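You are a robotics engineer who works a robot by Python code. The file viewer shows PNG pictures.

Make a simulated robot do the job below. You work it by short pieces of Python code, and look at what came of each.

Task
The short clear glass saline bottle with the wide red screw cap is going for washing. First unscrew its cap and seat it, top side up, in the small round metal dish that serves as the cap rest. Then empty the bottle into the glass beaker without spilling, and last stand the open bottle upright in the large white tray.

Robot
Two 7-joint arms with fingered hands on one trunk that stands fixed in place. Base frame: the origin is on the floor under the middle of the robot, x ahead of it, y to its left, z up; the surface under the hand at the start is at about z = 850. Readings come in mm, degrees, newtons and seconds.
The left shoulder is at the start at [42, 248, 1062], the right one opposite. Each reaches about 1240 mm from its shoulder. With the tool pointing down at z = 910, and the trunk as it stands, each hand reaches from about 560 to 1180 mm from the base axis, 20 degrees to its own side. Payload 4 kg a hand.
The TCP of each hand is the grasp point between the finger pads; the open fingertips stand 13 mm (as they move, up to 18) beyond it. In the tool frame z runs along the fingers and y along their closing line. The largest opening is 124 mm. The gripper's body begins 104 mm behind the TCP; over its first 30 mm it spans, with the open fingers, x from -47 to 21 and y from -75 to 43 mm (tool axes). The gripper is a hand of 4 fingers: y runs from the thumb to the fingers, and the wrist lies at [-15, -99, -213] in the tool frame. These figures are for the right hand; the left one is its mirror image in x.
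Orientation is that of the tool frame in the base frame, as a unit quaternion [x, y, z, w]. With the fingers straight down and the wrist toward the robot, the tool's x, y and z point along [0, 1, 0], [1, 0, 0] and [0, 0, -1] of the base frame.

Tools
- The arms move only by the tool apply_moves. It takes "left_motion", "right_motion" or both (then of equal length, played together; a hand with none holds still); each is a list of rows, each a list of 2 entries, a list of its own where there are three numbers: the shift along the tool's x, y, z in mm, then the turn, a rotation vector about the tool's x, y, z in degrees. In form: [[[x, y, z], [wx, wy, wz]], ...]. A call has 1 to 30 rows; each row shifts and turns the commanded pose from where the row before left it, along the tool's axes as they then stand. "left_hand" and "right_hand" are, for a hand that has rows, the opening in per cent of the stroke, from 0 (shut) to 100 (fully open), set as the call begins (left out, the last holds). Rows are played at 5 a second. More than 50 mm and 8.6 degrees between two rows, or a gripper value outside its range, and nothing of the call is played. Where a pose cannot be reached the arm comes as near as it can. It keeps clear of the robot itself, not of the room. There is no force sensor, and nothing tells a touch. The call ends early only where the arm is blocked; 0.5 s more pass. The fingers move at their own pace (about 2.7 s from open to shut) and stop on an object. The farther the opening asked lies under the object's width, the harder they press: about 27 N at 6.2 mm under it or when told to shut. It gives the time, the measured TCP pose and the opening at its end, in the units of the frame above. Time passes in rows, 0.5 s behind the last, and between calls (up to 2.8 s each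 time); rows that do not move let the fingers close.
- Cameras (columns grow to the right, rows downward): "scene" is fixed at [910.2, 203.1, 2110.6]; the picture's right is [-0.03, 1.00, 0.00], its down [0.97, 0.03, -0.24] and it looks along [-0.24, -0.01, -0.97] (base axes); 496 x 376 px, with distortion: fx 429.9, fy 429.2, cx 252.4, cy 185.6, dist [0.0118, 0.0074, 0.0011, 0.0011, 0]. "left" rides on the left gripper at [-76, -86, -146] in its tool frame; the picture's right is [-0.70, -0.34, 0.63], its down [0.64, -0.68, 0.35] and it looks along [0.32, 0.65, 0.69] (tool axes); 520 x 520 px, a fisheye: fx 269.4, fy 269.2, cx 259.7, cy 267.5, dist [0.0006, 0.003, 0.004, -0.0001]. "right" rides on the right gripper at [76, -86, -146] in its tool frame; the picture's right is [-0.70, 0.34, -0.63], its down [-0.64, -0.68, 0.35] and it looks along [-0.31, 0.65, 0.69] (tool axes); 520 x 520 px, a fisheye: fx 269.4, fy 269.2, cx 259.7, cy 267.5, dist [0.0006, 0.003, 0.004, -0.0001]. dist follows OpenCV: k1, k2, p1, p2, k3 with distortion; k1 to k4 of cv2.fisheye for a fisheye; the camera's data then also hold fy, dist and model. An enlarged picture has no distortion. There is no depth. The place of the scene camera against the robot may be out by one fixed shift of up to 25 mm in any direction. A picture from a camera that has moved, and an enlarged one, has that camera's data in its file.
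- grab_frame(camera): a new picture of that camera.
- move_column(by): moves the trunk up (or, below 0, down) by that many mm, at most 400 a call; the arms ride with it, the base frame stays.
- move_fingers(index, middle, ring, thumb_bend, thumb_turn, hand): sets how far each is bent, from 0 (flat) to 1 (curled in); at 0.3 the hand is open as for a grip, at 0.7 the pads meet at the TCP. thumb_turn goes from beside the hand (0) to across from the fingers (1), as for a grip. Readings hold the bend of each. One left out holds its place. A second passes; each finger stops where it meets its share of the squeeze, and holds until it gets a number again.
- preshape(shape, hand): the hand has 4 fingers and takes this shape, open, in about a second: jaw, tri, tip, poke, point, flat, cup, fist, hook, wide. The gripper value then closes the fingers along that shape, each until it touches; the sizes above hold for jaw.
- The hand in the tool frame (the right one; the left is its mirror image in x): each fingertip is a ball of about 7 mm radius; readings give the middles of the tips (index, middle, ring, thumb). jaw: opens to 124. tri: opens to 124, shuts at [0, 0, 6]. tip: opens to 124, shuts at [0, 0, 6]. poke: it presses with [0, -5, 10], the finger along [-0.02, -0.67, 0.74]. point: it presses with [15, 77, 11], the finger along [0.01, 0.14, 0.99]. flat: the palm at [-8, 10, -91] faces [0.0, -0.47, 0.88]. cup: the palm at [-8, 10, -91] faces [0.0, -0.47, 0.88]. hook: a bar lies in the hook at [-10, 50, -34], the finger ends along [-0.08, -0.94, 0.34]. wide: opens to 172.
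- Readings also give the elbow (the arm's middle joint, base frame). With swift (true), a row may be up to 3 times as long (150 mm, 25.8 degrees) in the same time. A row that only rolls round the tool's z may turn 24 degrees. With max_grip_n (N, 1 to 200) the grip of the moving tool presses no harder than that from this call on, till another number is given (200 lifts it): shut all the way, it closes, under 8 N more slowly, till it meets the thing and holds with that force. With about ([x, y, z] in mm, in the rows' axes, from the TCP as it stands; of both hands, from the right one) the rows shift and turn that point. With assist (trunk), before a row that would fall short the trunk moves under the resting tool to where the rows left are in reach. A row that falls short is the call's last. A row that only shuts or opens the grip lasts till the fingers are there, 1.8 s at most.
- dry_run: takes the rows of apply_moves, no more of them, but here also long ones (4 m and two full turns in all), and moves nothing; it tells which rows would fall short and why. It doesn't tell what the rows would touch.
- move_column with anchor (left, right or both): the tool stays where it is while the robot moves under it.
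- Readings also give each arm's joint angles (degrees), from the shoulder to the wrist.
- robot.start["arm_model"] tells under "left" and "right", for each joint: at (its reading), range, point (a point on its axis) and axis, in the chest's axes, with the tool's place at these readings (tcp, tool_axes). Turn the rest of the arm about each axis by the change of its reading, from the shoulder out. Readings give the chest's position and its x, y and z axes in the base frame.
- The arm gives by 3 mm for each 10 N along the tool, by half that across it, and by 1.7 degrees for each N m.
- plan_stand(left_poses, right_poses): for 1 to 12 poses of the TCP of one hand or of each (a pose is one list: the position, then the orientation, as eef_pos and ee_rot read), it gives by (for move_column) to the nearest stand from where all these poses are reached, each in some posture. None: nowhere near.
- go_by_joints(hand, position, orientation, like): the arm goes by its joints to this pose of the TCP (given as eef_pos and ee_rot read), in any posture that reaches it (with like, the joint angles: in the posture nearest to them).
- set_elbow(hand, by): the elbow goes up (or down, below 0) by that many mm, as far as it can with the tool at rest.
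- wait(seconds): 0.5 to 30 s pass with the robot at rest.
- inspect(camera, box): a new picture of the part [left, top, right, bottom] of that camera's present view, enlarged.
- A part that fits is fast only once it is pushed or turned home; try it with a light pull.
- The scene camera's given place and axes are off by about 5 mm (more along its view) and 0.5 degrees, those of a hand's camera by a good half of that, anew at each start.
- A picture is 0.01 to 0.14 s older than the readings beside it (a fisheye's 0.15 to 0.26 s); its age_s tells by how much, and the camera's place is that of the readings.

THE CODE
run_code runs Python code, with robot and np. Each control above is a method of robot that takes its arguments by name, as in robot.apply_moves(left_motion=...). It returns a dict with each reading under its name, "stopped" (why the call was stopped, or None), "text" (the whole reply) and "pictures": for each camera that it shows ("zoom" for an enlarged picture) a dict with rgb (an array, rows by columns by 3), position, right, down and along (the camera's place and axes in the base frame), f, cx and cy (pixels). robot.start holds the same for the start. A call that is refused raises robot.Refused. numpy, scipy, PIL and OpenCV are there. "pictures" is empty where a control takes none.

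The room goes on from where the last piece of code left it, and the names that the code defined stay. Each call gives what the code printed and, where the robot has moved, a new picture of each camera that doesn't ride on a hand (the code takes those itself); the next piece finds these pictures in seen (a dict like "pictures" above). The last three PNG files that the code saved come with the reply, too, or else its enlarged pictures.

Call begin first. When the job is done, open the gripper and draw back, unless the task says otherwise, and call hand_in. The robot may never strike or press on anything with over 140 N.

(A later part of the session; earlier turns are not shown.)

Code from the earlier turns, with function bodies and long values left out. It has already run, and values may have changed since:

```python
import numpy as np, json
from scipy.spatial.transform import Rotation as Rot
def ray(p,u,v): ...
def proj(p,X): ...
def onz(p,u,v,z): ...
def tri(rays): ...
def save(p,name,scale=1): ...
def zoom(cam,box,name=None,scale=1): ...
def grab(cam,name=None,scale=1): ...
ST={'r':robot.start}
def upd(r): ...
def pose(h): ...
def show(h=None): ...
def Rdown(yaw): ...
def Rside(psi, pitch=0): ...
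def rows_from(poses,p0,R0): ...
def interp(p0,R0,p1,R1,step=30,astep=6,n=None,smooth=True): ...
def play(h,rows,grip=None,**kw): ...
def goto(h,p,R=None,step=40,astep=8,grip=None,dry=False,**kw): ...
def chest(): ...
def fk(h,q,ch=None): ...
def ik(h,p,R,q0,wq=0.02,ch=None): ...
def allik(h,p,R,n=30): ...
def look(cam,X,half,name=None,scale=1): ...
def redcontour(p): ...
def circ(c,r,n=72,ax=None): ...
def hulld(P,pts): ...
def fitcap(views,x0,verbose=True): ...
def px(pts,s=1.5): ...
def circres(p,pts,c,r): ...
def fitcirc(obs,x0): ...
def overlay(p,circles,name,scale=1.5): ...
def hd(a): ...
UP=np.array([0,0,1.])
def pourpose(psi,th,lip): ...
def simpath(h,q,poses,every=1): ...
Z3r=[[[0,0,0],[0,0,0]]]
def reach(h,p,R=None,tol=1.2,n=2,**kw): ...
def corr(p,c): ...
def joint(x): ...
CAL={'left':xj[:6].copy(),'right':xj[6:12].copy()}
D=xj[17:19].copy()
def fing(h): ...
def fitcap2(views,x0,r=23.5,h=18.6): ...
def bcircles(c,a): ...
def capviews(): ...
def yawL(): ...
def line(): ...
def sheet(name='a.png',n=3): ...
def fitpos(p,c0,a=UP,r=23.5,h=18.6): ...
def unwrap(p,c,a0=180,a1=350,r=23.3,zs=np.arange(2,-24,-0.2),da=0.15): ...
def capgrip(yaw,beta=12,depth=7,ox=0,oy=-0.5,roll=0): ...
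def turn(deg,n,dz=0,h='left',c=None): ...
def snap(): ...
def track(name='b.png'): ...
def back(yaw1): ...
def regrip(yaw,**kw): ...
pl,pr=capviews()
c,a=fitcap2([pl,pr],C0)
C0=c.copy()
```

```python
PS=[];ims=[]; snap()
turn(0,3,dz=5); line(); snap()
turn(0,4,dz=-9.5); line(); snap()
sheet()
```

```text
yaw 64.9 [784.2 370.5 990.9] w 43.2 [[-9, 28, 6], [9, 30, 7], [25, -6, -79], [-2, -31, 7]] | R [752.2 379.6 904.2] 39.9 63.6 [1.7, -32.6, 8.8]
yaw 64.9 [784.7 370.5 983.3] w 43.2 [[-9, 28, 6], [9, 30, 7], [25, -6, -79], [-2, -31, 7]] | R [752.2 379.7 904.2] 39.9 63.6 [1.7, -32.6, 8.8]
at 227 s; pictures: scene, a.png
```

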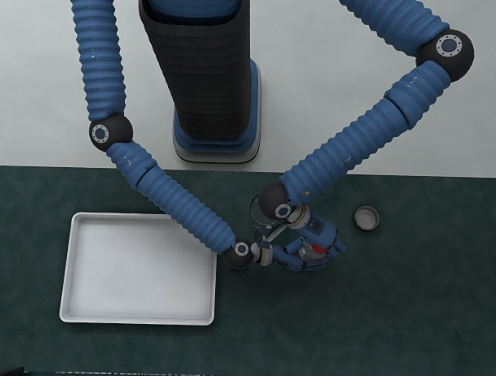

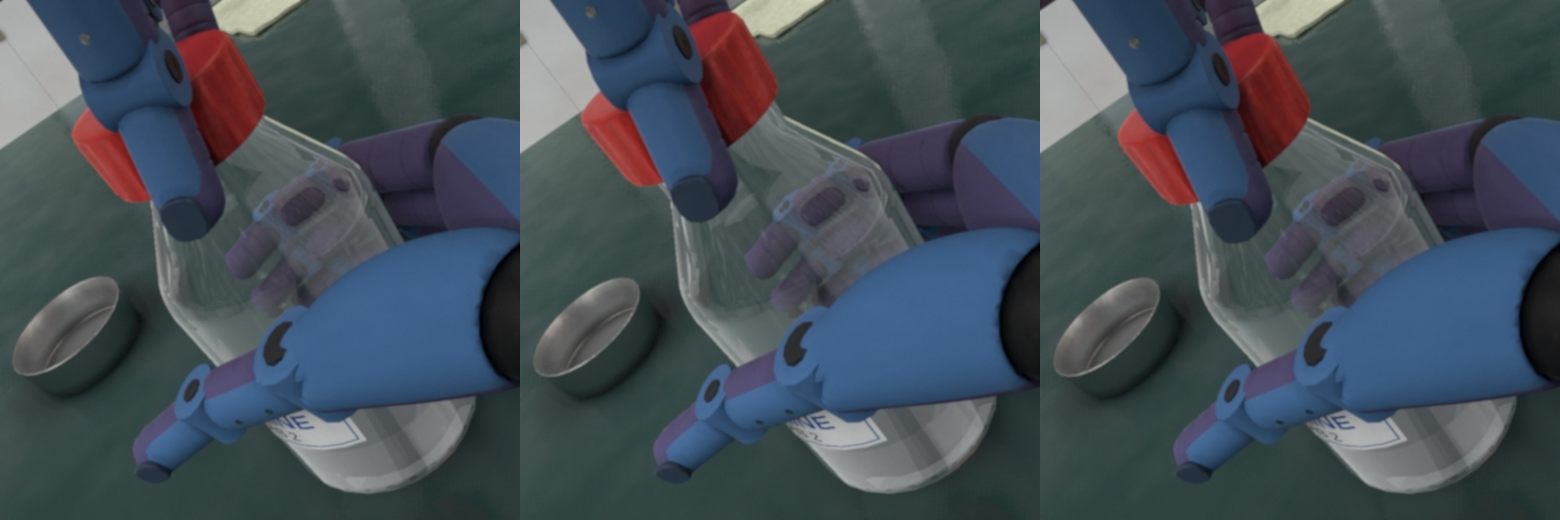

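```python
back(-20)
reach('left',[783,372,1030],Rdown(-20))
pl,pr=capviews(); c,a=fitcap2([pl,pr],C0); C0=c.copy(); show()
overlay(pl,bcircles(c,a),'a.png'); overlay(pr,bcircles(c,a),'b.png')
```

```text
cap top [783.2 373.9 987.9] tilt [-3.6  3.8] med res 0.32
left t 234.4 p [ 782.9  371.8 1030. ] x [0.341, 0.94, -0.0] y [0.94, -0.341, -0.003] z [-0.003, 0.0, -1.0] w 77.5 q [113.1, 59.6, -115.4, 100.7, 84.4, -47.1, 24.7] elb [293.1, 679.7, 1313.7]
right t 234.4 p [752.2 379.6 904.1] x [-0.198, 0.233, 0.952] y [0.766, 0.643, 0.002] z [-0.612, 0.73, -0.306] w 75.0 q [66.6, -0.6, -76.5, 54.3, 135.0, -39.4, -0.6] elb [487.8, -205.1, 1011.2]
at 234 s; pictures: scene, a.png, b.png
```

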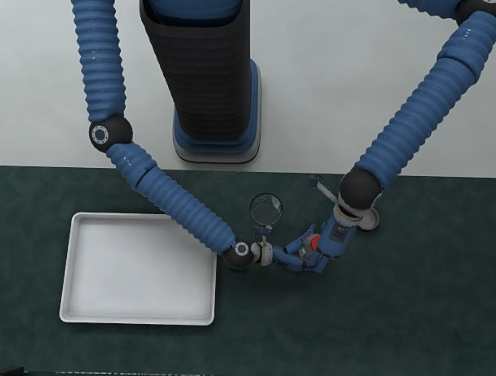

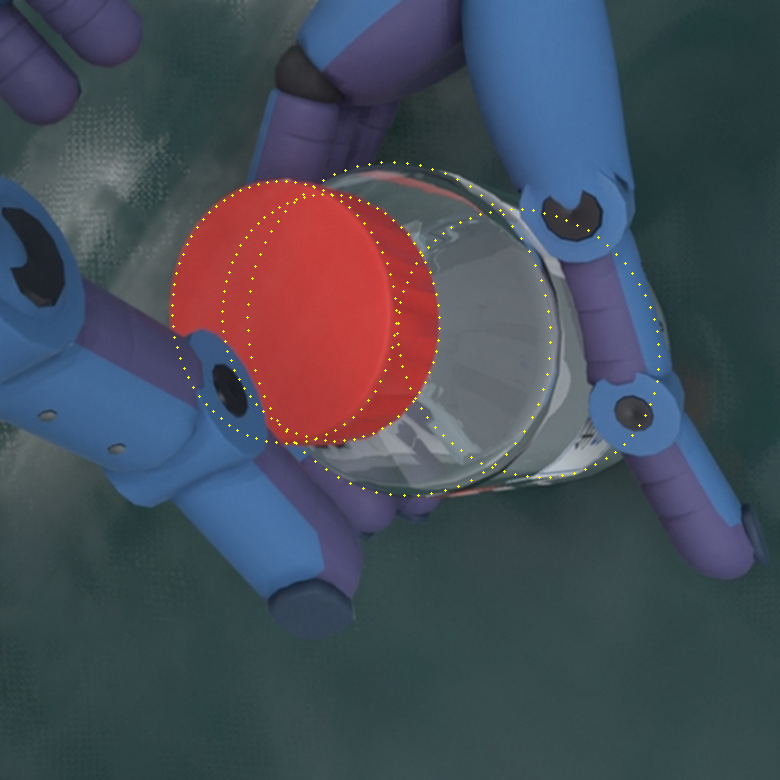

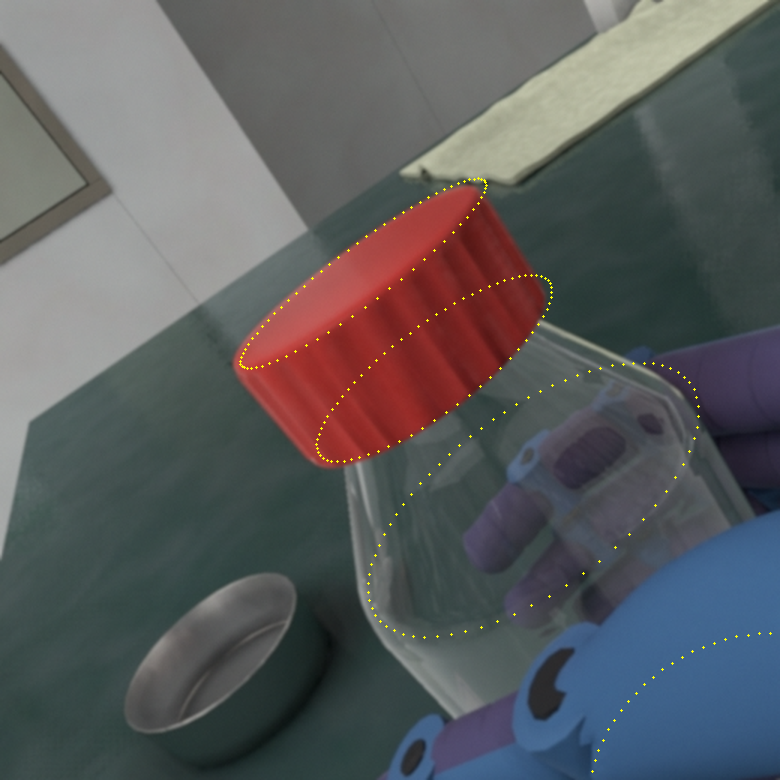

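```python
def level(tx,ty,piv,dz=0):
    p,R=pose('right'); a=np.array([tx/57.3,ty/57.3,1]); a/=np.linalg.norm(a)
    Q=Rot.from_rotvec(np.cross(a,UP)).as_matrix(); piv=np.array(piv,float)
    play('right',rows_from(interp(p,R,piv+Q@(p-piv)+[0,0,dz],Q@R,n=5),p,R)); show('right')
level(-2.3,2.9,[767,393,851])
reach('left',[788,367,1040],Rdown(-20))
pl,pr=capviews(); c,a=fitcap2([pl,pr],C0); C0=c.copy(); show()
pr=corr(look('right',[*C0[:2],930],125),CAL['right'])
overlay(pl,bcircles(c-[0,0,4],UP),'a.png'); overlay(pr,bcircles(c-[0,0,4],UP),'b.png')
```

```text
right t 235.8 p [755.3 377.1 903.1] x [-0.162, 0.183, 0.97] y [0.767, 0.642, 0.007] z [-0.621, 0.745, -0.244] w 74.9 q [64.7, -1.2, -73.6, 52.6, 136.9, -41.4, -2.7] elb [484.7, -202.0, 1000.1]
cap top [786.6 366.6 985.8] tilt [-0.7  0.9] med res 0.26
left t 237.9 p [ 786.4  367.8 1038.8] x [0.344, 0.939, -0.005] y [0.939, -0.344, -0.003] z [-0.005, -0.003, -1.0] w 77.5 q [113.1, 59.0, -114.7, 100.2, 85.0, -47.7, 24.6] elb [296.3, 678.0, 1315.8]
right t 237.9 p [754.9 377.2 903.2] x [-0.164, 0.182, 0.969] y [0.766, 0.642, 0.009] z [-0.621, 0.744, -0.245] w 75.0 q [64.7, -1.1, -73.6, 52.8, 136.8, -41.3, -2.7] elb [482.7, -205.7, 998.4]
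at 238 s; pictures: scene, a.png, b.png
```

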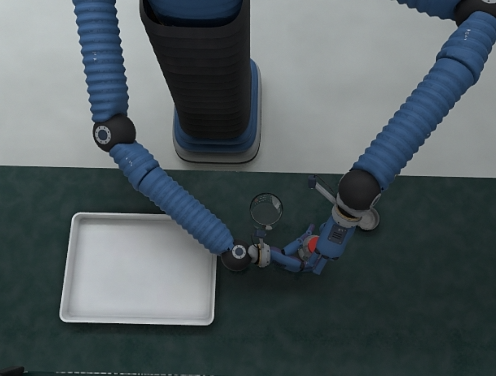

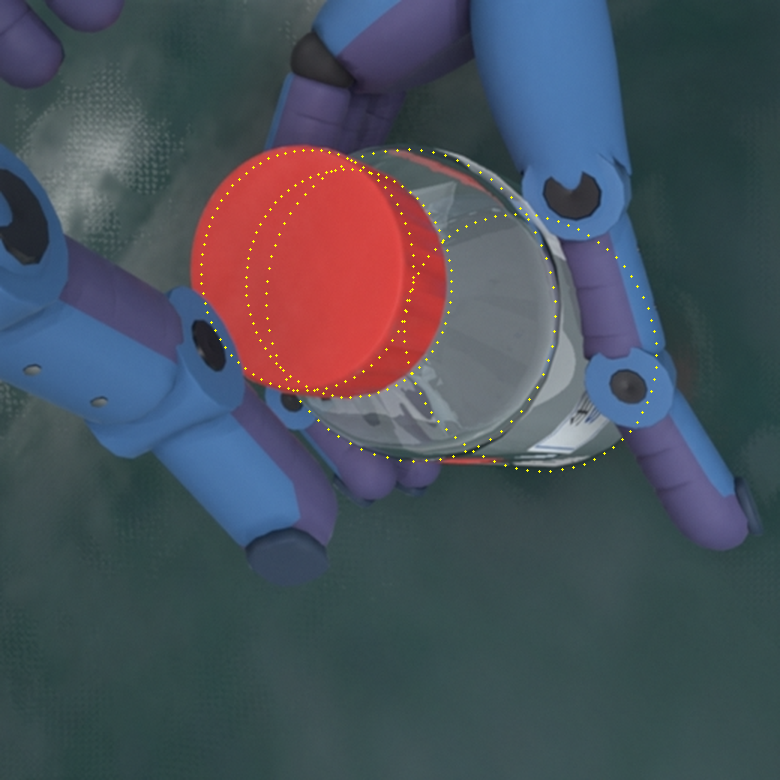

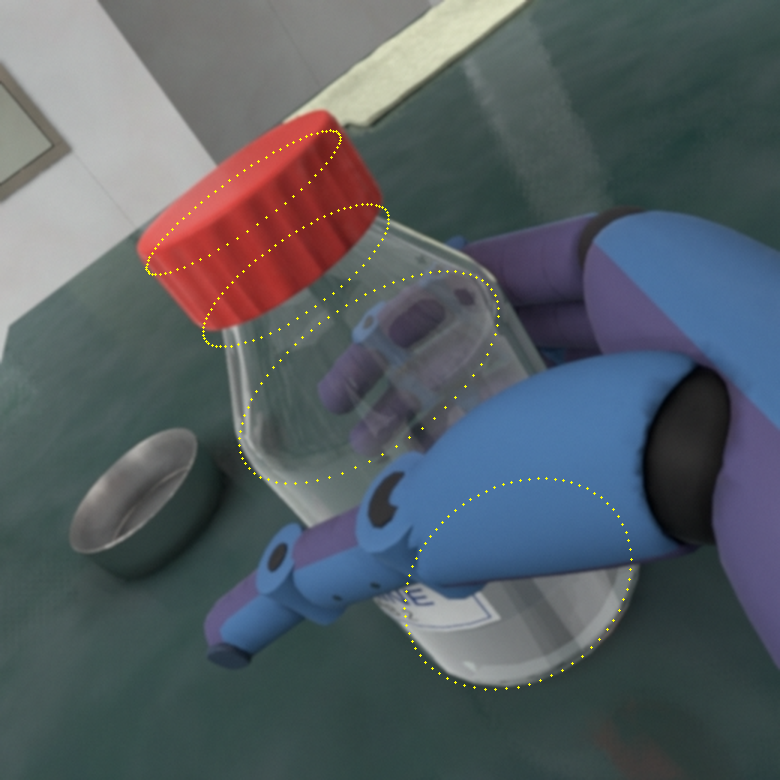

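```python
p,R=capgrip(-20,beta=0,depth=-1.5,ox=0,oy=-0.5)
reach('left',p,R,step=12,tol=0.6,n=3); show('left')
r=upd(robot.apply_moves(left_motion=Z3r*5,left_hand=44)); fing('left')
def tipsw(h):
    p,R=pose(h); return [p+R@np.array(t) for t in ST['r'][h+'_fingertips']]
print(tipsw('left'))
look('right',C0+[0,0,-5],75,'a.png',1.5)
r=upd(robot.apply_moves(left_motion=Z3r*8,left_hand=0,max_grip_n=10)); fing('left'); print(tipsw('left'))
look('right',C0+[0,0,-5],75,'b.png',1.5);
```

```text
left t 241.2 p [786.8 364.6 989.2] x [0.344, 0.939, 0.003] y [0.939, -0.344, -0.0] z [0.0, 0.003, -1.0] w 77.5 q [110.7, 58.7, -116.6, 100.6, 81.3, -44.1, 27.0] elb [302.9, 677.2, 1301.2]
left w 54.9 [[-8.7, 33.7, 3.8], [9.0, 34.0, 4.9], [24.6, -10.9, -65.5], [0.5, -35.9, 6.3]] [0.53, 0.52, 0.95, 0.52, 1.0]
[array([815.6, 345. , 985.1]), array([822. , 361.5, 984. ]), array([ 785.4,  391.3, 1054.6]), array([753.4, 377.5, 982.8])]
left w 45.2 [[-9.0, 28.0, 4.2], [7.7, 28.9, 4.9], [24.1, -5.6, -80.0], [0.6, -31.0, 7.2]] [0.56, 0.56, 1.0, 0.55, 1.0]
[array([809.8, 346.7, 985.3]), array([816.4, 362.1, 984.6]), array([ 789.9,  389.1, 1069.6]), array([757.6, 375.9, 982.5])]
at 246 s; pictures: scene, a.png, b.png
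```

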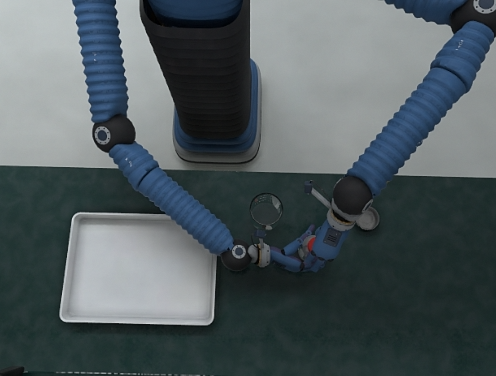

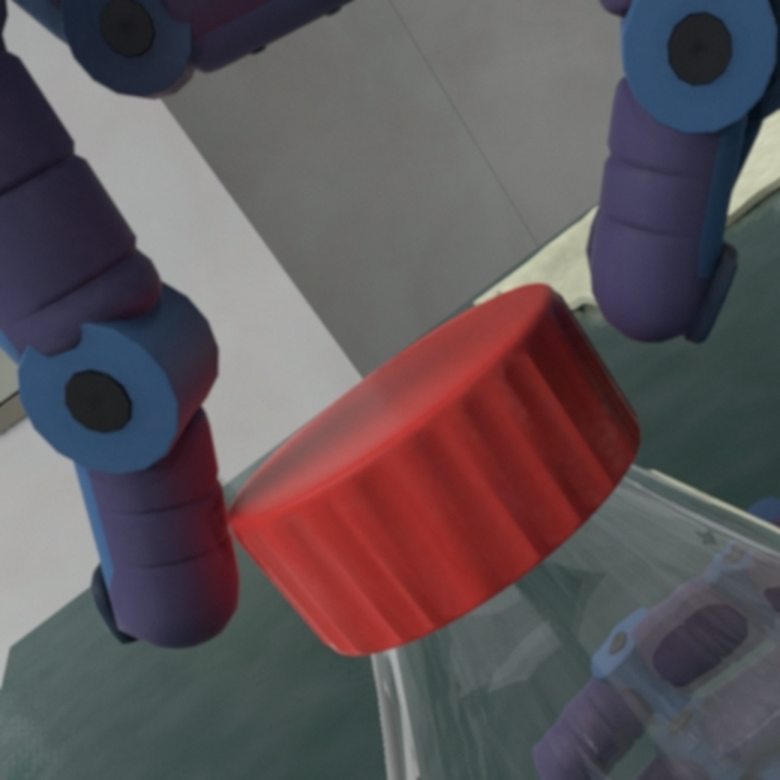

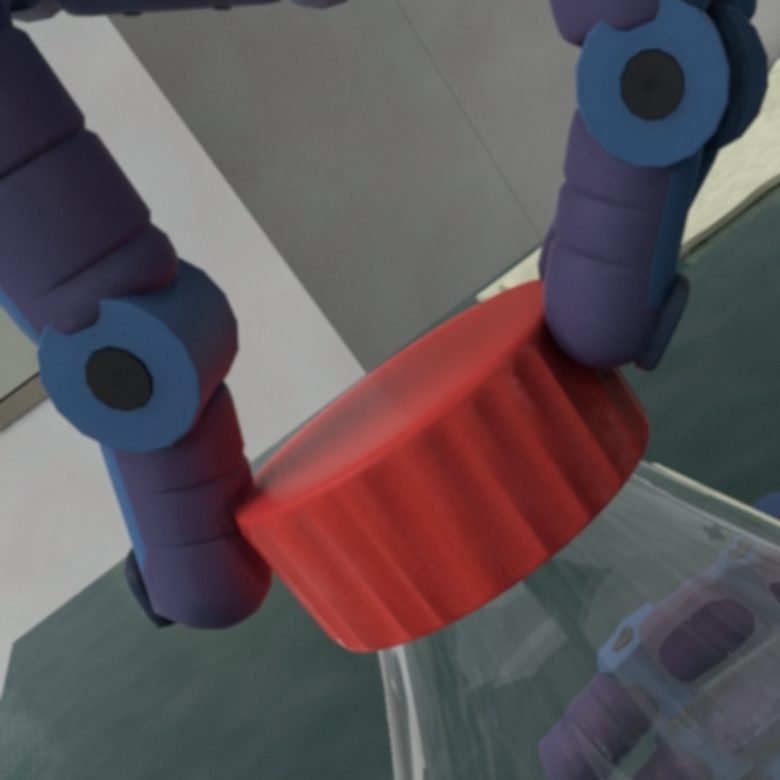

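```python
PS=[];ims=[]
def snap2():
    p=corr(zoom('right',[110,110,310,310]),CAL['right']); PS.append(p); ims.append(p['rgb'])
for dz in [5,8,17]:
    turn(0,4,dz=dz); line(); snap2()
    if ST['r']['left_gripper_width']<38: break
sheet()
pl=corr(look('left',pose('left')[0],85),CAL['left'])
c,a=fitcap2([pl,PS[-1]],pose('left')[0]); p,R=pose('left'); print('cap in tool',R.T@(c-p),R.T@a*57.3)
overlay(pl,bcircles(c,a)[:2],'b.png')
```

```text
yaw -20.0 [785.5 364.7 991.7] w 44.9 [[-9, 28, 4], [8, 29, 5], [24, -6, -80], [0, -29, 7]] | R [755.2 377.2 903.5] 39.9 74.6 [0.5, -30.9, 9.3]
yaw -20.1 [ 787.2  364.7 1001.9] w 44.9 [[-8, 28, 4], [7, 28, 5], [24, -6, -80], [-1, -30, 7]] | R [755.  377.2 903.4] 40.1 74.5 [0.5, -30.9, 9.3]
yaw -20.1 [ 786.   364.7 1018.2] w 42.1 [[-8, 28, 5], [8, 29, 4], [24, -6, -80], [-1, -28, 8]] | R [754.9 377.3 903.4] 40.1 74.5 [0.5, -30.9, 9.3]
cap top [ 790.6  368.7 1005.6] tilt [-0.4 13. ] med res 1.09
cap in tool [ 5.3  3.  12.6] [ 12.   -4.6 -55.8]
at 249 s; pictures: scene, a.png, b.png
```

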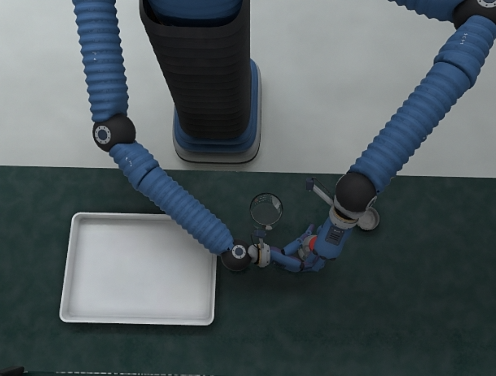

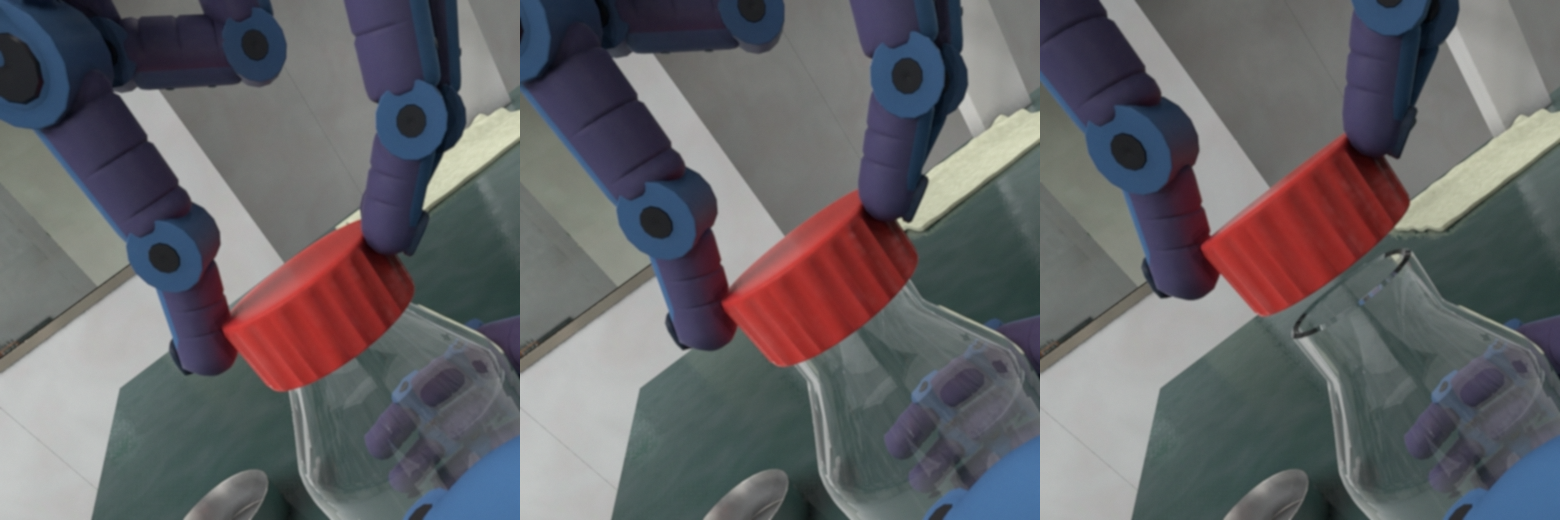

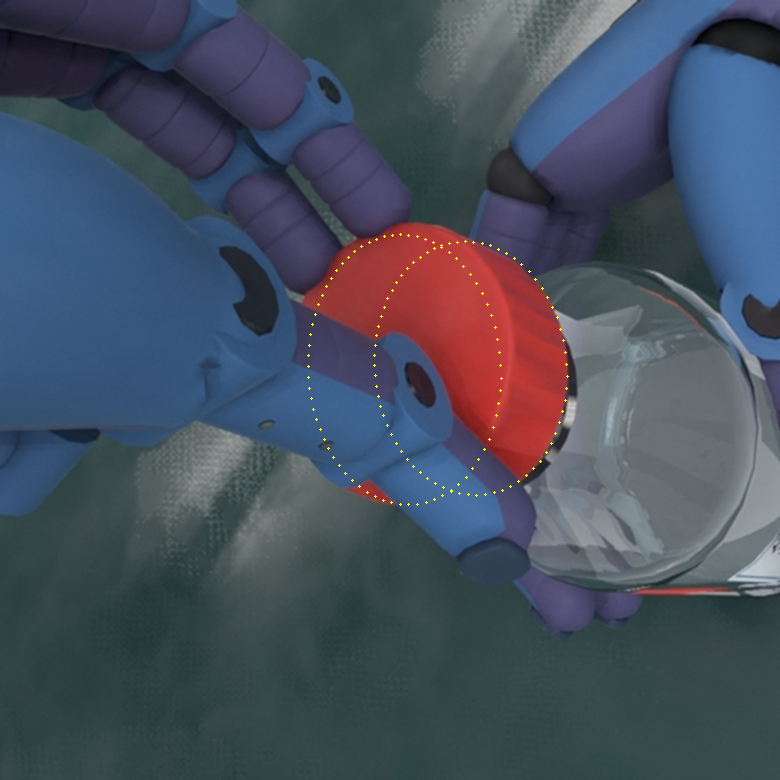

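```python
PS=[];ims=[]; snap2(); line()
turn(0,3,dz=-14); line(); snap2()
turn(0,3,dz=-11); line(); snap2()
sheet()
```

```text
yaw -20.1 [ 786.   364.7 1018.2] w 42.1 [[-8, 28, 5], [8, 29, 4], [24, -6, -80], [-1, -28, 8]] | R [754.9 377.3 903.4] 40.1 74.5 [0.5, -30.9, 9.3]
yaw -20.1 [ 787.7  364.7 1004.7] w 42.1 [[-8, 28, 5], [8, 29, 4], [24, -6, -80], [-1, -28, 8]] | R [754.9 377.3 903.4] 40.1 74.6 [1.4, -31.9, 9.8]
yaw -20.1 [787.3 365.7 993.7] w 42.4 [[-8, 28, 5], [8, 29, 4], [24, -6, -80], [0, -28, 7]] | R [755.  377.2 903.1] 40.1 75.0 [1.6, -30.7, 9.0]
at 251 s; pictures: scene, a.png
```

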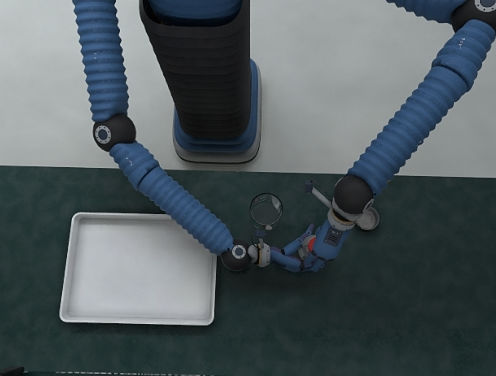

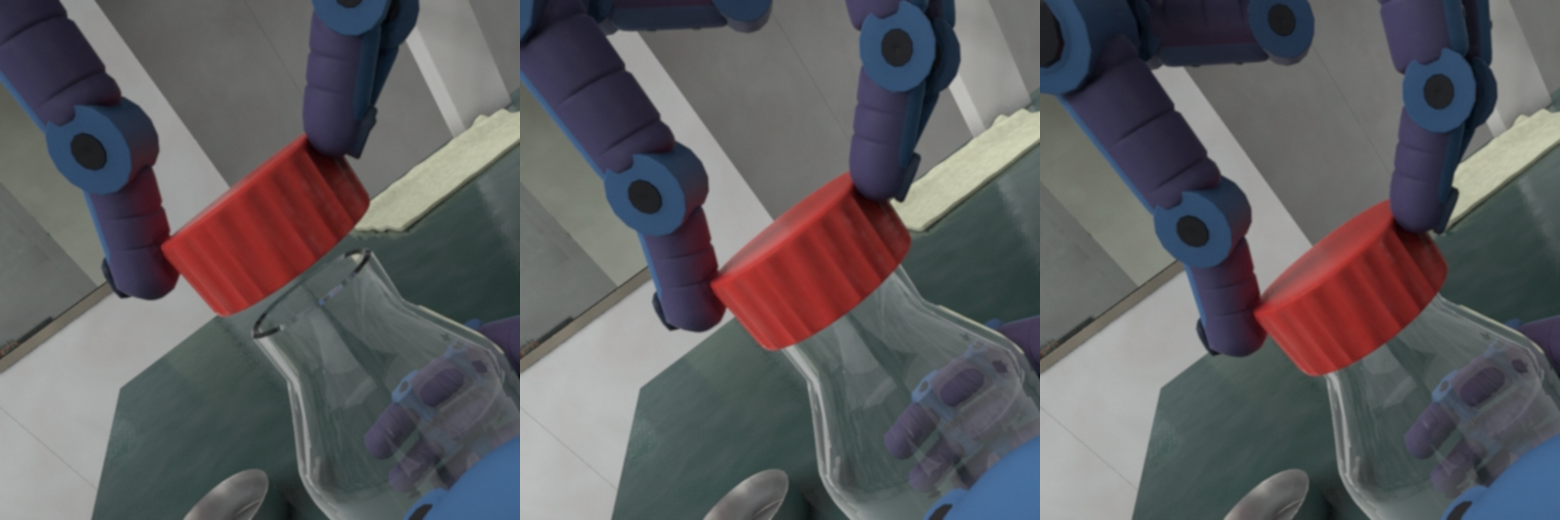

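```python
turn(0,3,dz=-3.5); line()
r=upd(robot.apply_moves(left_motion=Z3r*6,left_hand=52)); fing('left')
pl,pr=capviews(); c,a=fitcap2([pl,pr],C0); c1=fitpos(pr,C0); print(c1)
overlay(pr,bcircles(C0,UP)[:2],'a.png')
p,R=capgrip(-20,beta=0,depth=0.3,ox=0,oy=-0.5)
reach('left',p,R,step=12,tol=0.7,n=3); show('left')
r=upd(robot.apply_moves(left_motion=Z3r*10,left_hand=0,max_grip_n=10)); fing('left'); print(tipsw('left'))
look('right',C0+[0,0,-5],75,'b.png',1.5);
look('left',C0,85,'c.png',1.5);
```

```text
yaw -20.1 [787.3 364.3 991.8] w 40.3 [[-8, 27, 5], [8, 28, 5], [24, -6, -80], [0, -28, 7]] | R [755.  377.2 903.2] 39.9 75.1 [1.6, -30.7, 9.0]
left w 65.2 [[-9.5, 39.2, 4.2], [7.5, 39.3, 4.7], [23.9, -10.6, -67.8], [-0.6, -40.4, 6.6]] [0.49, 0.49, 0.95, 0.49, 1.0]
cap top [787.  366.5 985.9] tilt [-1.3  1.5] med res 0.21
[787.2 368.5 985.5]
left t 254.6 p [787.4 366.7 985.4] x [0.344, 0.939, 0.002] y [0.939, -0.344, -0.003] z [-0.002, 0.003, -1.0] w 65.2 q [109.7, 58.7, -116.5, 100.3, 80.8, -43.6, 27.0] elb [303.1, 675.2, 1301.7]
left w 46.8 [[-8.8, 27.6, 5.6], [8.6, 28.1, 4.8], [24.3, -6.1, -80.0], [0.3, -33.3, 6.9]] [0.56, 0.57, 1.0, 0.53, 1.0]
[array([810.5, 349.3, 980. ]), array([816.9, 365.4, 980.8]), array([ 790.4,  391.7, 1065.8]), array([756.4, 378.8, 978.9])]
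at 257 s; pictures: scene, a.png, b.png, c.png
```

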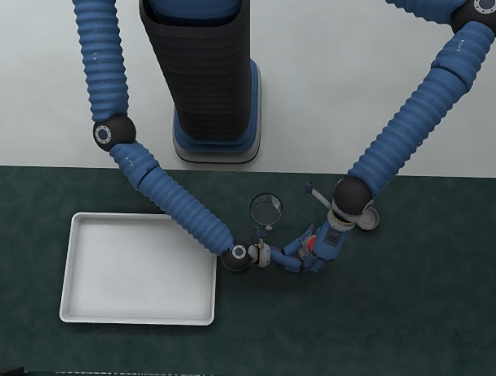

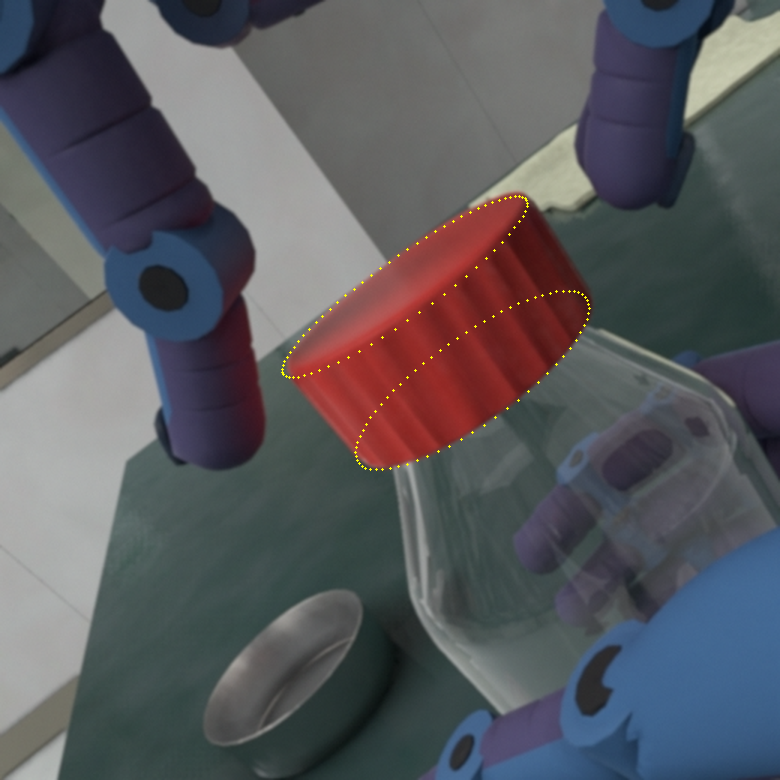

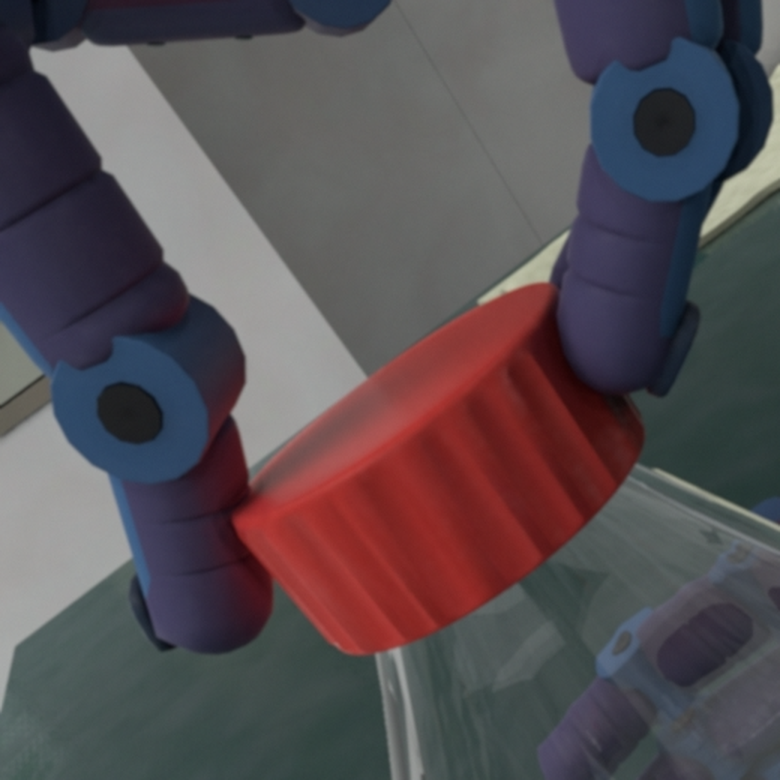

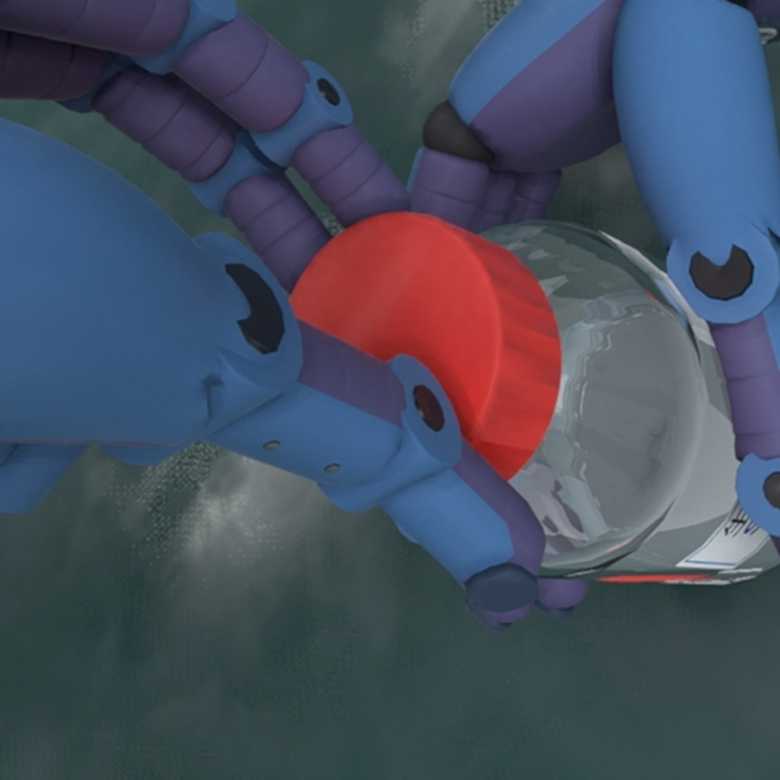

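```python
PS=[];ims=[]
for dz in [6,10,16]:
    turn(0,4,dz=dz); line(); snap2()
    if ST['r']['left_gripper_width']<42: break
upd(robot.wait(seconds=2)); line(); snap2()
sheet(n=2)
pl=corr(look('left',pose('left')[0],85),CAL['left'])
c,a=fitcap2([pl,PS[-1]],pose('left')[0]); p,R=pose('left'); print('cap in tool',R.T@(c-p),R.T@a*57.3)
overlay(pl,bcircles(c,a)[:2],'b.png'); overlay(PS[-1],bcircles(c,a)[:2],'c.png')
```

```text
yaw -20.1 [788.  367.2 993.1] w 46.8 [[-9, 28, 6], [9, 28, 5], [24, -6, -80], [0, -33, 7]] | R [754.9 377.5 903.6] 40.0 74.3 [1.4, -31.6, 8.8]
yaw -20.1 [ 787.5  366.5 1002.2] w 44.9 [[-9, 28, 6], [9, 29, 5], [24, -6, -80], [1, -32, 7]] | R [754.9 377.5 903.6] 40.0 74.3 [1.4, -31.6, 8.8]
yaw -20.1 [ 787.1  367.8 1017.2] w 44.3 [[-9, 28, 6], [9, 28, 5], [24, -6, -80], [0, -32, 6]] | R [754.8 377.6 903.6] 40.0 74.7 [1.4, -31.6, 8.8]
yaw -20.1 [ 787.1  367.7 1017.2] w 44.3 [[-9, 28, 6], [9, 28, 5], [24, -6, -80], [0, -32, 6]] | R [754.8 377.6 903.6] 40.0 74.7 [1.4, -31.6, 8.8]
cap top [ 786.5  366.2 1015.8] tilt [-0.7  2.6] med res 0.43
cap in tool [-1.6 -0.   1.4] [  2.3  -1.7 -57.2]
at 263 s; pictures: scene, a.png, b.png, c.png
```

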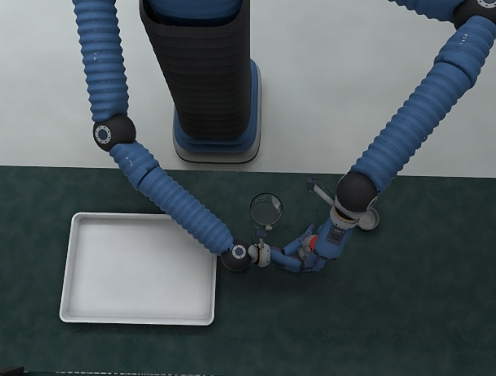

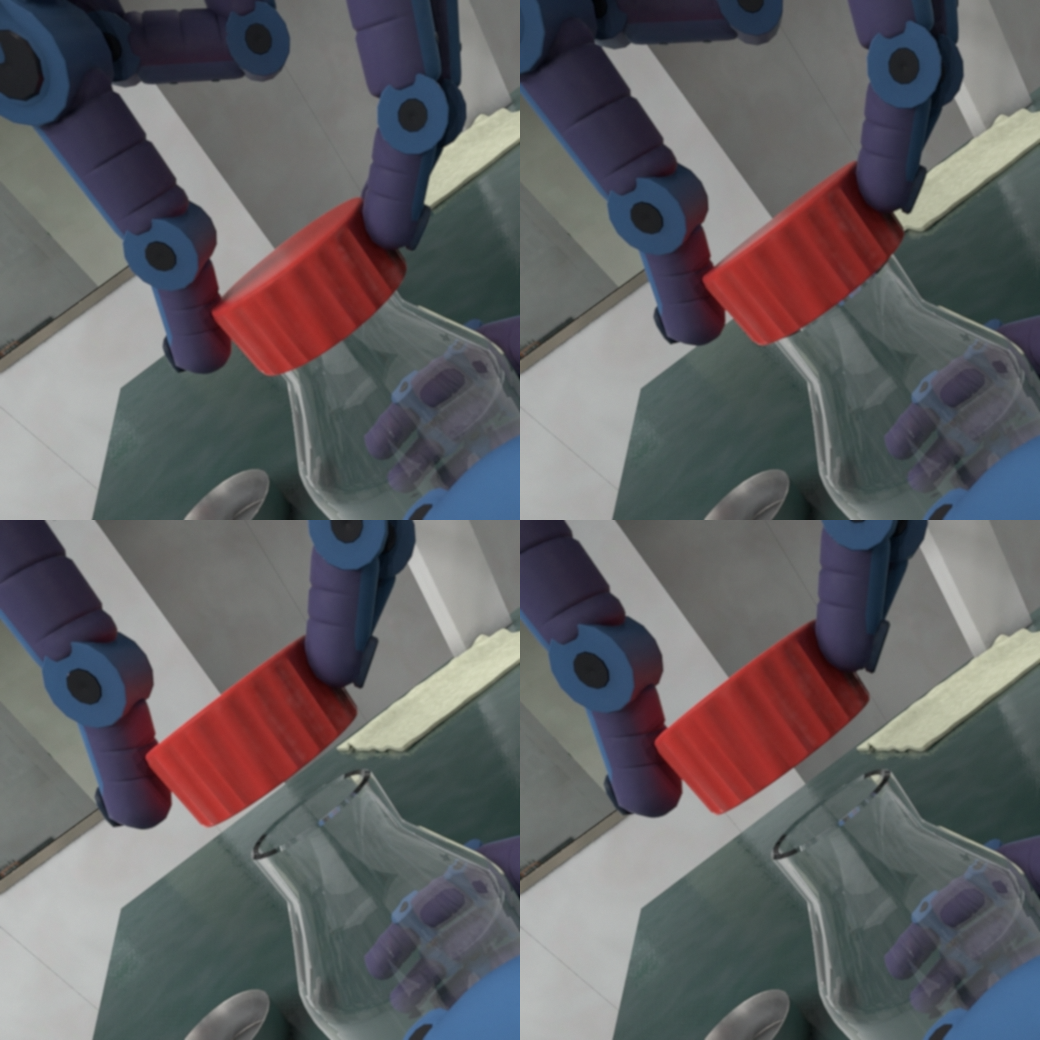

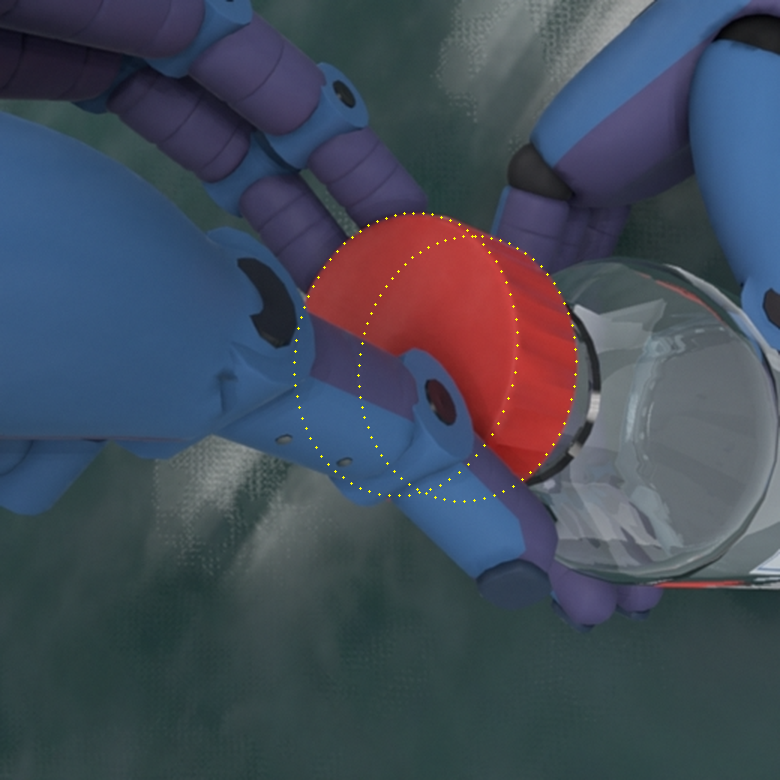

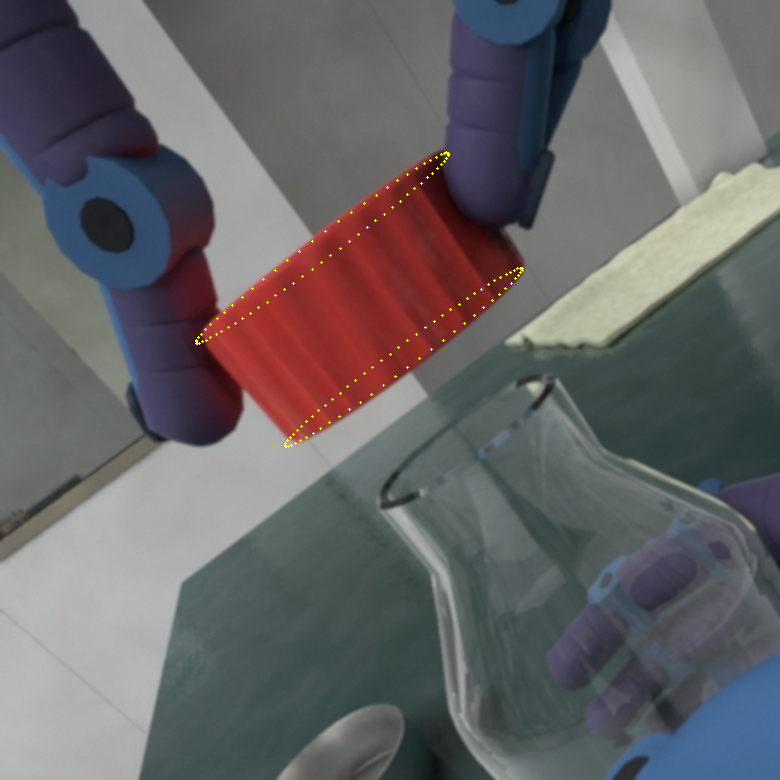

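```python
R=Rdown(-20)
goto('left',[D[0],D[1],1020],R,step=20); line()
reach('left',[D[0],D[1],925],R,step=15); upd(robot.wait(seconds=0.5)); line()
pl=corr(look('left',[*D,890],80),CAL['left']); pr=corr(look('right',[*D,895],40),CAL['right'])
c,a=fitcap2([pl,pr],pose('left')[0]); p,R=pose('left'); print('cap in tool',R.T@(c-p),R.T@a*57.3)
dc=[circ([*D,874.4],36),circ([*D,852],32.6)]
overlay(pl,bcircles(c,a)[:2]+dc,'a.png'); overlay(pr,bcircles(c,a)[:2]+dc,'b.png')
```

```text
yaw -19.6 [ 688.8  527.9 1018.2] w 46.5 [[-9, 28, 6], [9, 28, 5], [24, -6, -80], [1, -32, 7]] | R [755.3 377.3 903.7] 40.1 74.7 [1.4, -31.6, 8.8]
yaw -20.0 [691.1 530.5 926.7] w 44.5 [[-9, 28, 6], [9, 28, 5], [24, -6, -80], [0, -32, 7]] | R [755.2 377.3 903.6] 40.1 74.7 [1.4, -31.6, 8.8]
cap top [690.2 530.9 924.9] tilt [-1.8  1.6] med res 0.36
cap in tool [ 0.1 -0.9  1.8] [  1.1  -2.2 -57.2]
at 270 s; pictures: scene, a.png, b.png
```

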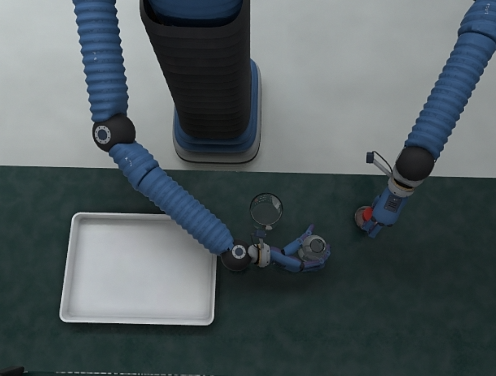

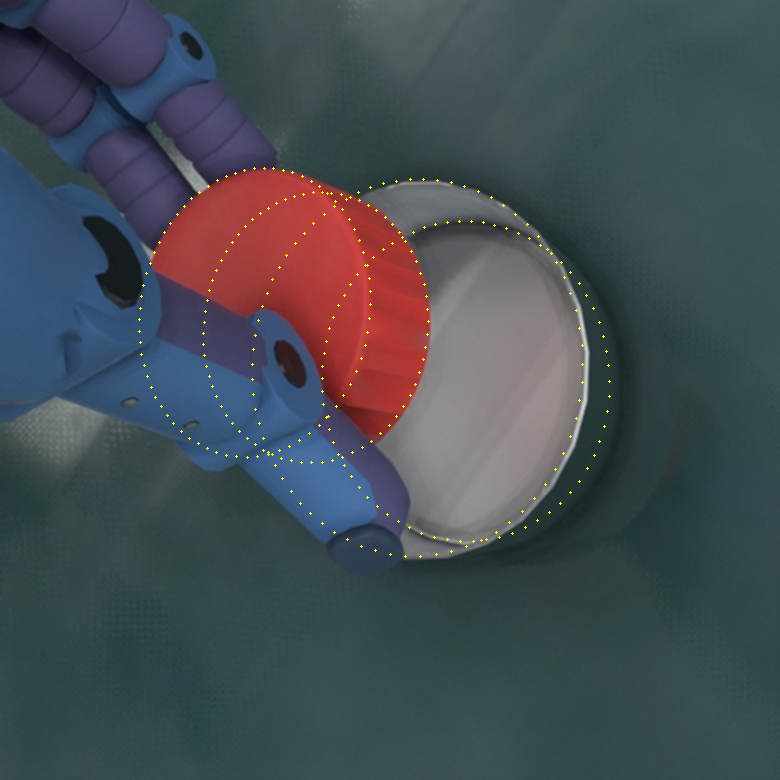

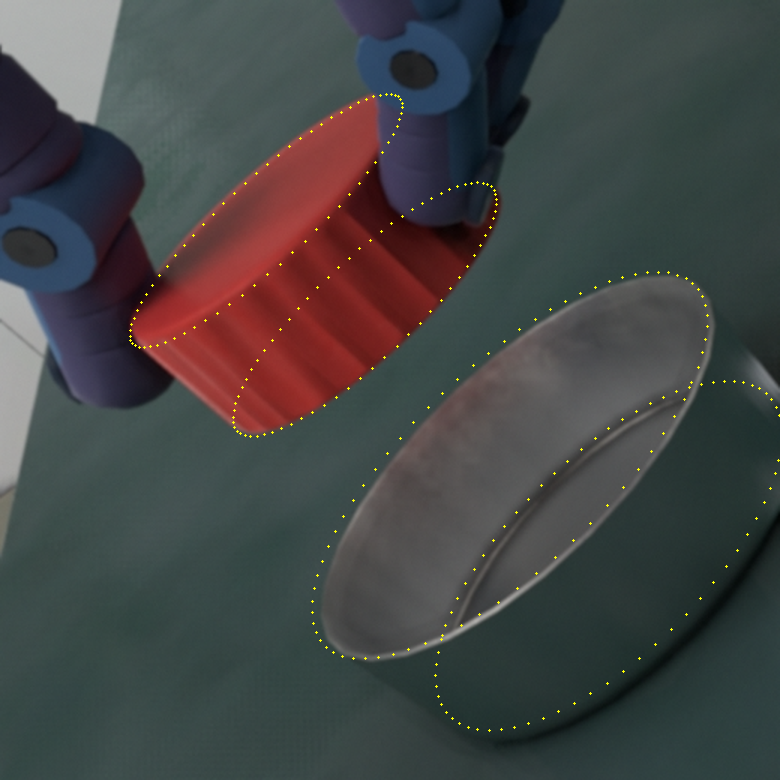

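```python
R=Rdown(-20)
reach('left',[D[0]+0.8,D[1]-0.3,894],R,step=8,tol=1.0); upd(robot.wait(seconds=0.5)); line()
p,_=pose('left'); play('left',rows_from(interp(p,pose('left')[1],np.array([D[0]+0.8,D[1]-0.3,887]),R,n=4),*pose('left'))); upd(robot.wait(seconds=0.5)); line(); print(tipsw('left'))
look('right',[*D,878],36,'a.png',1.5); look('left',[*D,875],75,'b.png',1.5);
```

```text
yaw -19.9 [690.2 530.7 894.9] w 44.6 [[-9, 28, 6], [9, 28, 5], [24, -6, -80], [0, -32, 7]] | R [755.2 377.3 903.6] 40.1 74.7 [1.4, -31.6, 8.8]
yaw -19.9 [690.4 529.7 888. ] w 44.6 [[-9, 28, 6], [9, 28, 5], [24, -6, -80], [0, -32, 7]] | R [755.1 377.4 903.6] 40.0 75.4 [1.3, -32.4, 9.1]
[array([713.3, 512. , 882.2]), array([719.7, 528.4, 882.7]), array([693.2, 554.2, 968.1]), array([660.5, 540.8, 881.5])]
at 275 s; pictures: scene, a.png, b.png
```

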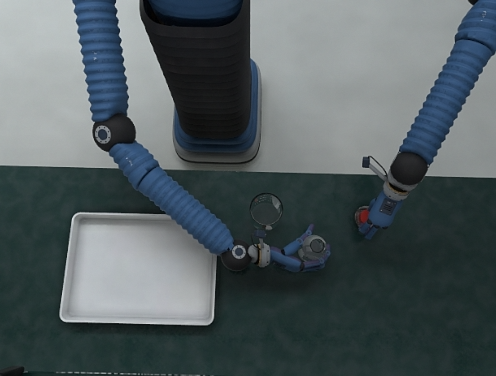

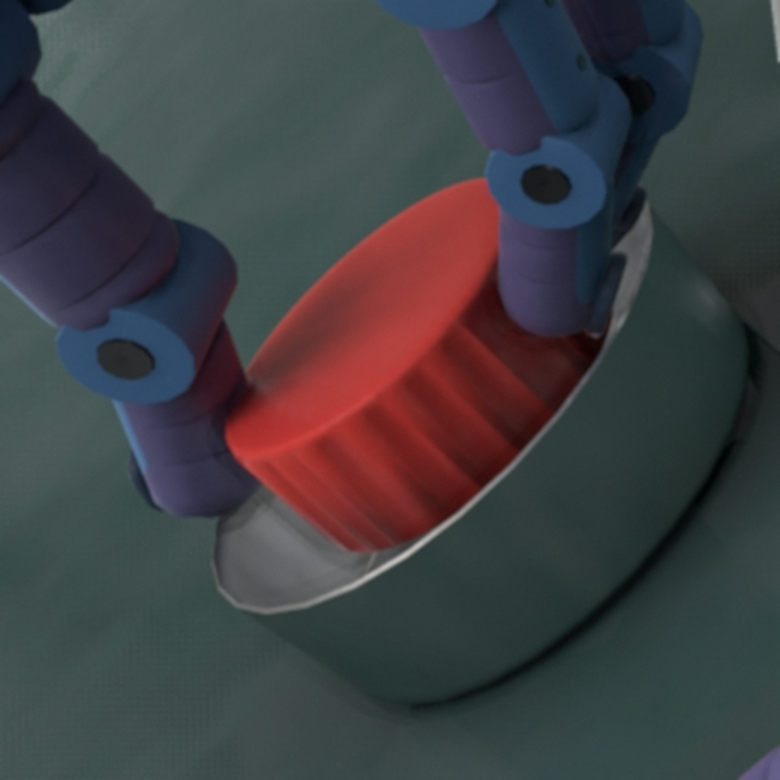

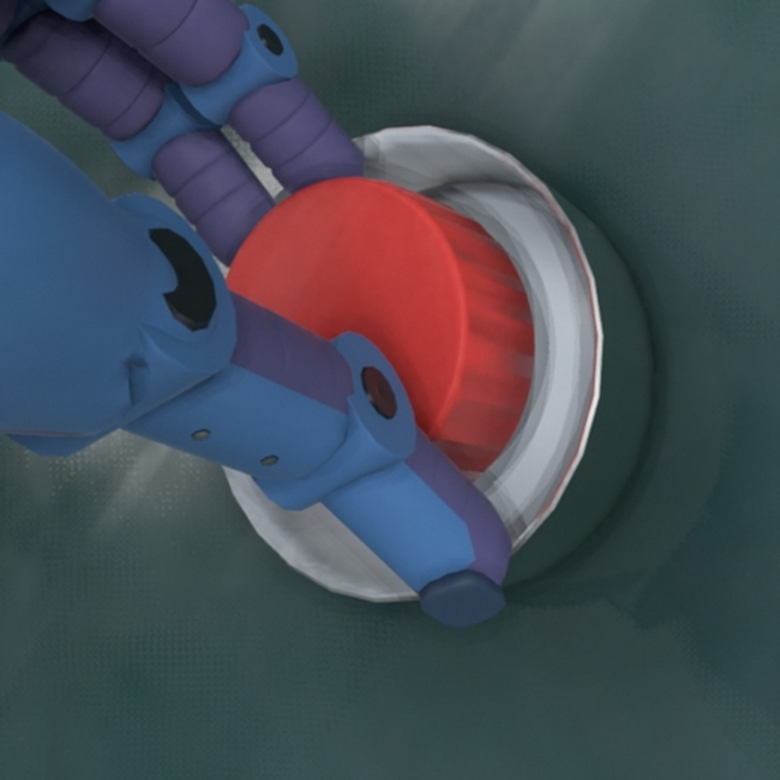

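```python
play('left',[[[0,0,1.0],[0,0,0]]]+Z3r*2)
r=upd(robot.apply_moves(left_motion=Z3r*5,left_hand=43)); line()
look('right',[*D,870],36,'a.png',1.5)
p,R=pose('left'); goto('left',p+[0,0,70],R,step=20); upd(robot.wait(seconds=0.5))
pl=corr(look('left',[*D,865],55,'b.png',1.5),CAL['left'])
ps=look('scene',[*D,865],25,'c.png',1.5)
print(fitpos(pl,np.r_[D,870.5]))
```

```text
yaw -20.0 [690.  528.6 885.8] w 54.0 [[-8, 33, 5], [9, 34, 5], [24, -10, -67], [0, -35, 6]] | R [755.1 377.4 903.5] 39.9 75.4 [1.3, -29.6, 10.5]
[698.4 524.9 865.9]
at 280 s; pictures: scene, a.png, b.png, c.png
```

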